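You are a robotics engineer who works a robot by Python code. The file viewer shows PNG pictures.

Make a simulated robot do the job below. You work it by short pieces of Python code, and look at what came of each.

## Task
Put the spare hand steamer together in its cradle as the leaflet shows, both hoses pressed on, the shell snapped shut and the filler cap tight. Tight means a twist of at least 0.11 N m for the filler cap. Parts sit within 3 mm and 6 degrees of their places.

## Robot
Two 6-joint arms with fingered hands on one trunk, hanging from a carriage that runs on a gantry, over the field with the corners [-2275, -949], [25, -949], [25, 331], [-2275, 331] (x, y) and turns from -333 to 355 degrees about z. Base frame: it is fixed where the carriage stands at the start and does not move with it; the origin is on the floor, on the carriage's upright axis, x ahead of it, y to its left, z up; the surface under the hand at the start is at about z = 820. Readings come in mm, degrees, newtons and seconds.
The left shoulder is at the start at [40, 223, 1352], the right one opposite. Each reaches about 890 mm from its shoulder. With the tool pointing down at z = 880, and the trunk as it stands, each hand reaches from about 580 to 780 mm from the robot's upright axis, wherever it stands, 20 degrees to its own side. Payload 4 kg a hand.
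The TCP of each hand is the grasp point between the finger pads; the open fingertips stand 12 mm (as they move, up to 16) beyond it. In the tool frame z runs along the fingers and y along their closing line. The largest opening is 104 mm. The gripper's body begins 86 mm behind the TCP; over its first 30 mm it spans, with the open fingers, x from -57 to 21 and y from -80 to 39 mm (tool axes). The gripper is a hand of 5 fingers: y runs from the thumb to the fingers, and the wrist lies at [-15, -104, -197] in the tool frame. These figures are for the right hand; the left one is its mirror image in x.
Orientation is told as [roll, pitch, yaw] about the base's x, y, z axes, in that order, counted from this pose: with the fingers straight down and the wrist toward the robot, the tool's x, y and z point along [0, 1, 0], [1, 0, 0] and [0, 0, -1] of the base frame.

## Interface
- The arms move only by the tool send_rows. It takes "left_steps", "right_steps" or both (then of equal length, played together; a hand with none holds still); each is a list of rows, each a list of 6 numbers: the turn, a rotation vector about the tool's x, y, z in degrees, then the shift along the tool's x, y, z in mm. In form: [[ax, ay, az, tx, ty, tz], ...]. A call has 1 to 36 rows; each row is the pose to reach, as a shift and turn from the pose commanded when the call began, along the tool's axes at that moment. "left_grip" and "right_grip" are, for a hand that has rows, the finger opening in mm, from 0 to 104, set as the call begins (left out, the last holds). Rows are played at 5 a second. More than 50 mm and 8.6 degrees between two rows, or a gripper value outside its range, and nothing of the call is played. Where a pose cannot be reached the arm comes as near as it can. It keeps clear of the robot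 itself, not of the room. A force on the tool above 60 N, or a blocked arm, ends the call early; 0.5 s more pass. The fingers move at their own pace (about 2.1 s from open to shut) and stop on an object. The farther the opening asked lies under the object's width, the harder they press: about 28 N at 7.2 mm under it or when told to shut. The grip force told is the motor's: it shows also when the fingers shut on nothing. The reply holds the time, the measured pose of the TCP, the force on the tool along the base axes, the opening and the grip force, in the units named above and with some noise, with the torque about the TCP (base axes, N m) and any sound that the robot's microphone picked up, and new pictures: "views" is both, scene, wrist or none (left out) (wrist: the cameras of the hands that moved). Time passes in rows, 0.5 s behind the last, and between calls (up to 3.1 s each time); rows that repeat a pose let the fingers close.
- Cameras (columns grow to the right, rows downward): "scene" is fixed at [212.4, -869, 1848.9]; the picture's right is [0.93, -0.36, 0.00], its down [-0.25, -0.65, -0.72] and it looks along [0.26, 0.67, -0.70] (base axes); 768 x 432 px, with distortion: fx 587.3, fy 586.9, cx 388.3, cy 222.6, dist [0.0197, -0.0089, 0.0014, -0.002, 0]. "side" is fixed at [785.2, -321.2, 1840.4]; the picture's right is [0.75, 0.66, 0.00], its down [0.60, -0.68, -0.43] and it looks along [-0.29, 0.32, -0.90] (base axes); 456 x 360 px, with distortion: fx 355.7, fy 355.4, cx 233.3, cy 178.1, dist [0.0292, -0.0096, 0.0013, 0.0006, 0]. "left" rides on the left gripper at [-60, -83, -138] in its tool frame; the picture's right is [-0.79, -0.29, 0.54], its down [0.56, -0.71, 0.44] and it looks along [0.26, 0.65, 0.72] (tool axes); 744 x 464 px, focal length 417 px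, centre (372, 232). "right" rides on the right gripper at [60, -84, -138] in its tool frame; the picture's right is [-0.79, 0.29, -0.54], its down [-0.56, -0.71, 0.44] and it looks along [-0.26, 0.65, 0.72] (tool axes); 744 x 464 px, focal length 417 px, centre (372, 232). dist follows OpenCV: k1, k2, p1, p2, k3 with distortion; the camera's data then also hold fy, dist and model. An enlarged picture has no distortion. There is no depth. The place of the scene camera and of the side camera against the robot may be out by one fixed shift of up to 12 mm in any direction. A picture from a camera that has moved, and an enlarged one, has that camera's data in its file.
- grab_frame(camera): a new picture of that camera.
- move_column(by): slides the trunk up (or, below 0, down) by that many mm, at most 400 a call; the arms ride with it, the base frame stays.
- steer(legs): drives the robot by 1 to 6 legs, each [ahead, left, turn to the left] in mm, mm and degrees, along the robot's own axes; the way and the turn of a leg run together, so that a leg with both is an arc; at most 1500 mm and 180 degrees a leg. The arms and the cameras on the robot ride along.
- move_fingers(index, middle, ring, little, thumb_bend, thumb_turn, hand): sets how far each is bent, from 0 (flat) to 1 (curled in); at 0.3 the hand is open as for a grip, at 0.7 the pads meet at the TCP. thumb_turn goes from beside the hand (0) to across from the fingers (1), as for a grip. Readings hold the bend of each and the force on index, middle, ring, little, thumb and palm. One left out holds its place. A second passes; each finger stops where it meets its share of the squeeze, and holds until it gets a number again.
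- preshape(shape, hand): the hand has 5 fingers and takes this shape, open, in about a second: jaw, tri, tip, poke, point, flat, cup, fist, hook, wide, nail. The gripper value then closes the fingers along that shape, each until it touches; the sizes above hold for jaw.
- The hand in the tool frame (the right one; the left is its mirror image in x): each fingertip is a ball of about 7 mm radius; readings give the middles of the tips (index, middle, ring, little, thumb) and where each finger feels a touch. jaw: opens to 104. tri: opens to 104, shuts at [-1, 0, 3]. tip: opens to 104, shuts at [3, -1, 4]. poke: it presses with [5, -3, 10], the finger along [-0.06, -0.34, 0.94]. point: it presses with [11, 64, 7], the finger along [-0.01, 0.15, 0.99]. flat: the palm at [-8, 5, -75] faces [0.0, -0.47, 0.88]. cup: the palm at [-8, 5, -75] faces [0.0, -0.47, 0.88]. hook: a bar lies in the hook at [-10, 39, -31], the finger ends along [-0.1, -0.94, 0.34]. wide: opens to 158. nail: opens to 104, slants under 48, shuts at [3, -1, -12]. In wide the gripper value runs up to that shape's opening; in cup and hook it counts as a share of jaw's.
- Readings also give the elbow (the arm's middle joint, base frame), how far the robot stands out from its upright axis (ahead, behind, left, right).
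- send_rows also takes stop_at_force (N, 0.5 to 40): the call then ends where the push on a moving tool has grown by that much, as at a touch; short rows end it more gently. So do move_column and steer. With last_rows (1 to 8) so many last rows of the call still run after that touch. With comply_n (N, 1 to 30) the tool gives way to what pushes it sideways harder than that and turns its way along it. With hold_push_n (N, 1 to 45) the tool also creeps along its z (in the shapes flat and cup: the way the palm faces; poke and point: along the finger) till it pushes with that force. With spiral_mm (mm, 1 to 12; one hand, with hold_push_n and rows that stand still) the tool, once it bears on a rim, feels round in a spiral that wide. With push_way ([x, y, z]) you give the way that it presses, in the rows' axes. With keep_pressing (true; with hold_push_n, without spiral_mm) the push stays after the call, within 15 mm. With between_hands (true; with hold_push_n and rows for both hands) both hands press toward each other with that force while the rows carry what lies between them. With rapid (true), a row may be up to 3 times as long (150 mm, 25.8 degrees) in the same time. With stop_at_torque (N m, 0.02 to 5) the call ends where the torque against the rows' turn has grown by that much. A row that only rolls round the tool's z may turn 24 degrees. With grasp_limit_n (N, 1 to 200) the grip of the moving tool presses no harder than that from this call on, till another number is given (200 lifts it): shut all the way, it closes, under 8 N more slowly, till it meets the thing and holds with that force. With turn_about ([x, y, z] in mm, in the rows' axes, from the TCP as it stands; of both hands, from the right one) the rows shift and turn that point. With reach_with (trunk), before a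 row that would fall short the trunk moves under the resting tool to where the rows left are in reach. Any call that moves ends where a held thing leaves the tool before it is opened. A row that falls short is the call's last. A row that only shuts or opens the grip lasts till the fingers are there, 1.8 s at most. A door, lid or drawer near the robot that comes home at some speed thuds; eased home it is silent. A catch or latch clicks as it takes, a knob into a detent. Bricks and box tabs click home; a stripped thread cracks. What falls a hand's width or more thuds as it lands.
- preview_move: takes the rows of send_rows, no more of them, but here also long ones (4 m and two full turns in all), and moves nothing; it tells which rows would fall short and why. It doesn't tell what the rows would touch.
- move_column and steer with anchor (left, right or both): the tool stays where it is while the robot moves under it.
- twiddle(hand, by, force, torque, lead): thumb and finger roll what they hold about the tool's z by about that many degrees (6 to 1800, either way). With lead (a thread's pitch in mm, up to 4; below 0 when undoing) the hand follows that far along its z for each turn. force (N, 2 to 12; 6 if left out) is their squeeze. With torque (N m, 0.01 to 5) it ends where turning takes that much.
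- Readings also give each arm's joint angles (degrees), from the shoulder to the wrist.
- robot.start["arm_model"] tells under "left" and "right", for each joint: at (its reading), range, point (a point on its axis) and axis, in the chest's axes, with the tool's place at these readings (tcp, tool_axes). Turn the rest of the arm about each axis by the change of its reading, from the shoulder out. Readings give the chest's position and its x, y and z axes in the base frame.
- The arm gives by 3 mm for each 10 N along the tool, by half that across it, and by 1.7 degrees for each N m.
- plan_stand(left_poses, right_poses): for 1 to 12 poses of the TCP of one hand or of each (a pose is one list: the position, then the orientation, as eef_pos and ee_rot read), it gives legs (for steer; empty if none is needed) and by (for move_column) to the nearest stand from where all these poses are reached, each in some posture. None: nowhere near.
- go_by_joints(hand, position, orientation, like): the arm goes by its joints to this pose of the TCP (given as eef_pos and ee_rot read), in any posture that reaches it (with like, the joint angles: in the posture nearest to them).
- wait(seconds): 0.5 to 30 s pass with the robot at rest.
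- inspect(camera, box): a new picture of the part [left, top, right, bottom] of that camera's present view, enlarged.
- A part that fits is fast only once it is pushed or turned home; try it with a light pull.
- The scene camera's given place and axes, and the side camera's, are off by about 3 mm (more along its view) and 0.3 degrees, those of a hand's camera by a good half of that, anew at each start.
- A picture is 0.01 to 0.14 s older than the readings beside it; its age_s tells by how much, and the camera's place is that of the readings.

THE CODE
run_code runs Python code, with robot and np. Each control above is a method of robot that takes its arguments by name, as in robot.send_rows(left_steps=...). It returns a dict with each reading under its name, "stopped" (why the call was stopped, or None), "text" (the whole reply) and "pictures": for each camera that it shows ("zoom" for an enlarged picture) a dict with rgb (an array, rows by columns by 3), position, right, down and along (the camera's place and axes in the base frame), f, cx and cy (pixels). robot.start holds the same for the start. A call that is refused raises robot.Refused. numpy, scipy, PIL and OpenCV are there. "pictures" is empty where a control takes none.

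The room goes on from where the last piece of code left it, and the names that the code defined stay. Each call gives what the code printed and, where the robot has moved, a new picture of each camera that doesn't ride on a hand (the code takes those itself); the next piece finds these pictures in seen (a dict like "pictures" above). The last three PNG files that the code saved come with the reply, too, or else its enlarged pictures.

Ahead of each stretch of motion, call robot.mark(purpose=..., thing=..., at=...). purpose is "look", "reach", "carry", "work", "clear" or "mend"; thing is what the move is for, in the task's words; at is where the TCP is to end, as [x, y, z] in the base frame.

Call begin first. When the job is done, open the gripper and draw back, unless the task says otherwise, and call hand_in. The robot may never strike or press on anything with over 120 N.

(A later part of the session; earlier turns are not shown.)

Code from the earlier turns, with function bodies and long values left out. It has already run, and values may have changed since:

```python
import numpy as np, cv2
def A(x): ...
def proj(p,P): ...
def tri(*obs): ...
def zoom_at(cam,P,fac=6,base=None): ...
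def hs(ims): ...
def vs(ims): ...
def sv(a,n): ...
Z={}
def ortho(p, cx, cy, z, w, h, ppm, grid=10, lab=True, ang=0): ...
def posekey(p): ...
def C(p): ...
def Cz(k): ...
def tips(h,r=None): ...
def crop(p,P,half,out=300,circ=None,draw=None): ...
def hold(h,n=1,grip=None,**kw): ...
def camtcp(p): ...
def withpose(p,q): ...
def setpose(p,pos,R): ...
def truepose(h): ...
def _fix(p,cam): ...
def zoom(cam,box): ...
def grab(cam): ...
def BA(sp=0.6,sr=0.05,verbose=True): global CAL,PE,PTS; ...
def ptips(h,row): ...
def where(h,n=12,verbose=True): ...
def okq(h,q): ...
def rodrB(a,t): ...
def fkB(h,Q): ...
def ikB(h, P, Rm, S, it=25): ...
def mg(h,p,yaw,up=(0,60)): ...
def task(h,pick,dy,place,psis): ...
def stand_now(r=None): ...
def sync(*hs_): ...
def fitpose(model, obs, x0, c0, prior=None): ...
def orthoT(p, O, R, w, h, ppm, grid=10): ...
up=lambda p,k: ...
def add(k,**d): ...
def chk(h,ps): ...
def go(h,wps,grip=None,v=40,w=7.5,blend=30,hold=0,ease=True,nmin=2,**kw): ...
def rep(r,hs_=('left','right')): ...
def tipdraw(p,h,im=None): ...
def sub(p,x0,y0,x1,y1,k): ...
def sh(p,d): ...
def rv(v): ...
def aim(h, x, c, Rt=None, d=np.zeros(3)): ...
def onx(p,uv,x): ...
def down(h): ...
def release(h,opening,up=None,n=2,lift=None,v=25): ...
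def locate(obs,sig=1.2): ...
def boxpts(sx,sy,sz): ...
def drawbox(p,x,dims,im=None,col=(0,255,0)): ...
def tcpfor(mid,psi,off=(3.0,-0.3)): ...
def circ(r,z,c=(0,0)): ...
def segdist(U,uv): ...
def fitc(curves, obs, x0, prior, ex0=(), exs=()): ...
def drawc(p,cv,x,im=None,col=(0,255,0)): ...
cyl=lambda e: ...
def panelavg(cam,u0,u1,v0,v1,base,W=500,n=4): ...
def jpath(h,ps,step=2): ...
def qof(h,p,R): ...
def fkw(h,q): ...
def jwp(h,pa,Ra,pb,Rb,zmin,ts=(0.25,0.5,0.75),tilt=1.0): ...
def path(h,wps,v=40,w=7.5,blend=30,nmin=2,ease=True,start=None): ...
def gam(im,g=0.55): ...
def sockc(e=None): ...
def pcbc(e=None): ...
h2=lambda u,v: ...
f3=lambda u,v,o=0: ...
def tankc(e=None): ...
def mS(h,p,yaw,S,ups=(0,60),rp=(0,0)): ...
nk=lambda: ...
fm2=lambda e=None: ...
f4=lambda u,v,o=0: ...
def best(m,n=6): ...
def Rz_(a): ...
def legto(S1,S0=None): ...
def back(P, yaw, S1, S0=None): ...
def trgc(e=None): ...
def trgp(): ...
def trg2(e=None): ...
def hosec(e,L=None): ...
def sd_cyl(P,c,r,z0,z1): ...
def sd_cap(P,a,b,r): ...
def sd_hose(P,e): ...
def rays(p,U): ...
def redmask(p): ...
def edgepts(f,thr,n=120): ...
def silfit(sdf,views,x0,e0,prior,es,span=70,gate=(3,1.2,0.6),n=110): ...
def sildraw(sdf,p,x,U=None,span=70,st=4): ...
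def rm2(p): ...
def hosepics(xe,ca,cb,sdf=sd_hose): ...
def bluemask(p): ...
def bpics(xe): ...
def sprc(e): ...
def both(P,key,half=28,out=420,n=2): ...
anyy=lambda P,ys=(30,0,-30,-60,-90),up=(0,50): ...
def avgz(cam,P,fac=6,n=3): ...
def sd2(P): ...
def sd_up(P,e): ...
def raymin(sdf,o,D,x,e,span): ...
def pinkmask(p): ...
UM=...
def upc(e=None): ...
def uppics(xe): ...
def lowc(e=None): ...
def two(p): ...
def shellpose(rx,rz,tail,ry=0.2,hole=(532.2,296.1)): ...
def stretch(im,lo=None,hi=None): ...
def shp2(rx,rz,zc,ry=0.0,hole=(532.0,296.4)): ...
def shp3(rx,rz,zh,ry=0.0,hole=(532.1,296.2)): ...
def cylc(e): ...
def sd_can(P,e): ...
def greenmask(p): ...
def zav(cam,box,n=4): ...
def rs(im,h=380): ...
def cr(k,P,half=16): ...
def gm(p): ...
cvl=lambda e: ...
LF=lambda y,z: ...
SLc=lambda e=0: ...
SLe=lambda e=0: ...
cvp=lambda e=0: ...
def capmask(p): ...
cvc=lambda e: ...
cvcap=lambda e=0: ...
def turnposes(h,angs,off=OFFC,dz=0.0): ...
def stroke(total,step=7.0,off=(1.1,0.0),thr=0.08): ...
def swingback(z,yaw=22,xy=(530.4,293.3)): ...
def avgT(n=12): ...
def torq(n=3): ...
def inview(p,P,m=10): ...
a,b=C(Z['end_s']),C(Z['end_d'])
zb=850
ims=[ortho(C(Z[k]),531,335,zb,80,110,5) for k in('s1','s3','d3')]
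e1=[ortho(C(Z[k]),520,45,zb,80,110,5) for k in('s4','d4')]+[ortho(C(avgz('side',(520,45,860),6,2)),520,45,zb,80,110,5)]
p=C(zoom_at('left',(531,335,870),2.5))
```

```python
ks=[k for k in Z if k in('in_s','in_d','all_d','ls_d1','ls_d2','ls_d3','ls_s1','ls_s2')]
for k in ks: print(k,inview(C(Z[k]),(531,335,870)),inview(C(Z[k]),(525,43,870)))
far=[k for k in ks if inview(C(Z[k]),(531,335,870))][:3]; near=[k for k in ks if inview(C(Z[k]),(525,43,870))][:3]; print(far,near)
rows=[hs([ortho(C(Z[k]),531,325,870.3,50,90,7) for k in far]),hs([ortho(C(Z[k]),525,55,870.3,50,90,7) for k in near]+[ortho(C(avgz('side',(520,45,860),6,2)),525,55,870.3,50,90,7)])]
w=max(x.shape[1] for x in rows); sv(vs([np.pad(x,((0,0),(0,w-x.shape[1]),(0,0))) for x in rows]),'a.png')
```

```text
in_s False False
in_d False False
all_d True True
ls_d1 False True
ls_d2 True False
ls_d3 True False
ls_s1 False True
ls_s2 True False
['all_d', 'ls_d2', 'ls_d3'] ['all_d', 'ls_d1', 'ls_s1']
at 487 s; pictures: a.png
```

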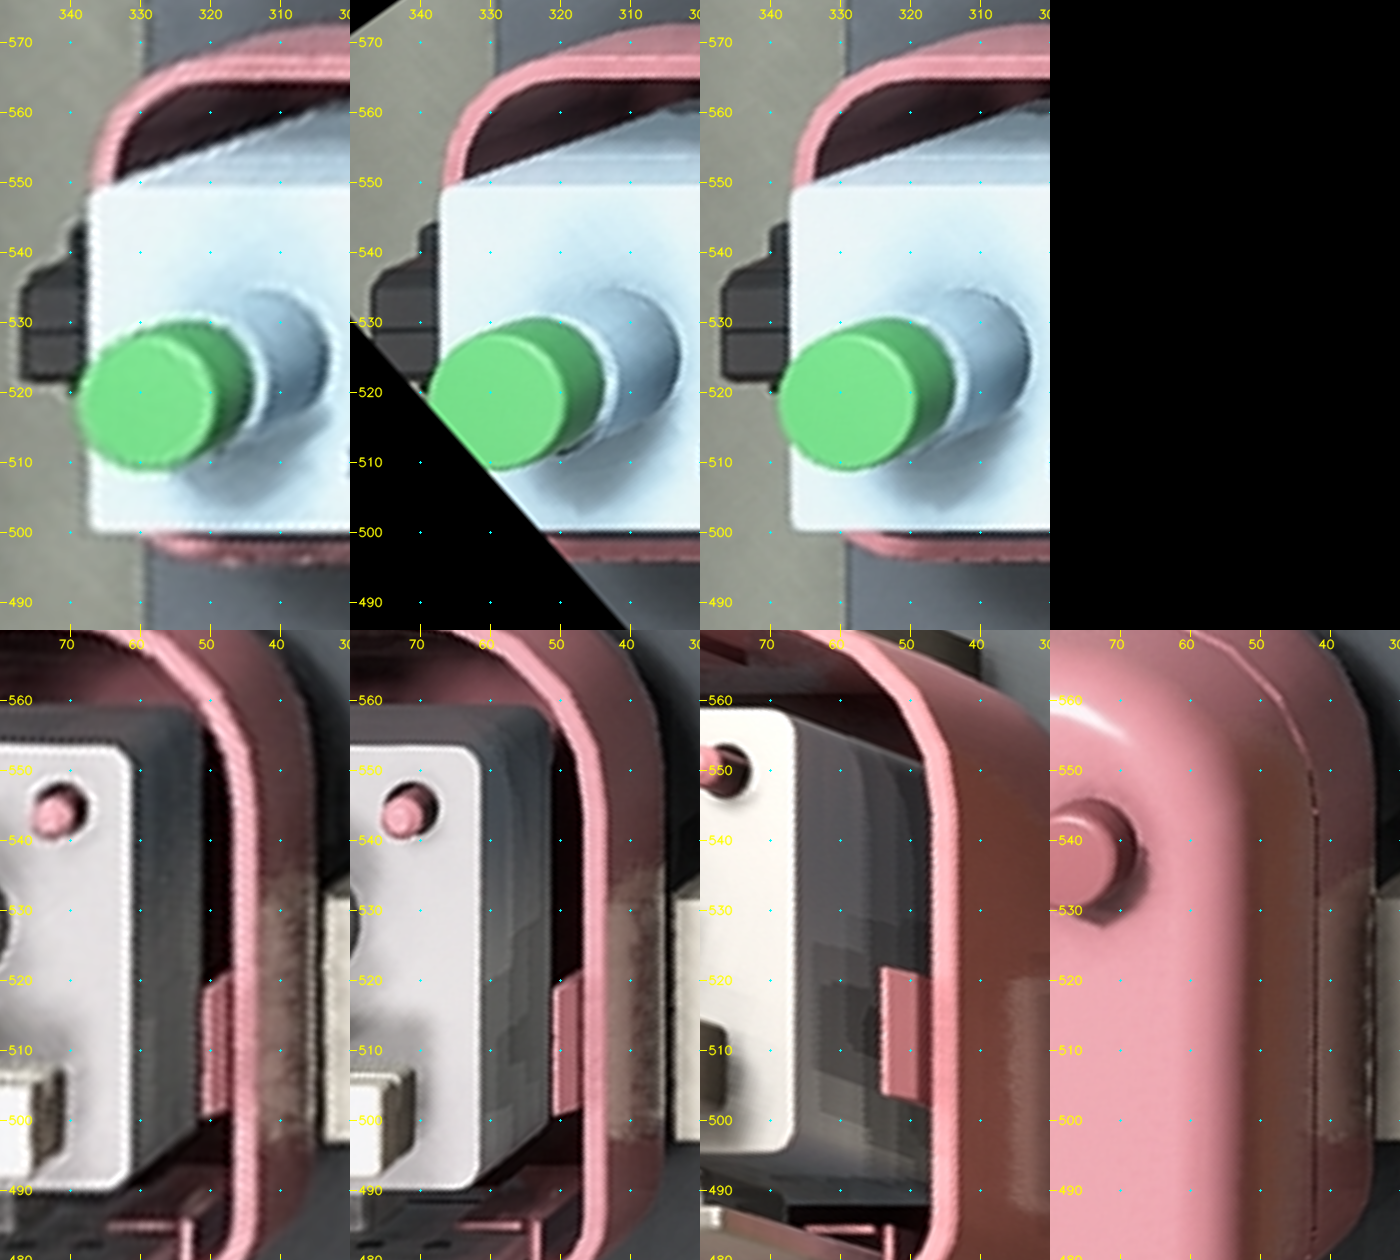

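Request:
hand_in()

```text
Handed in.
```

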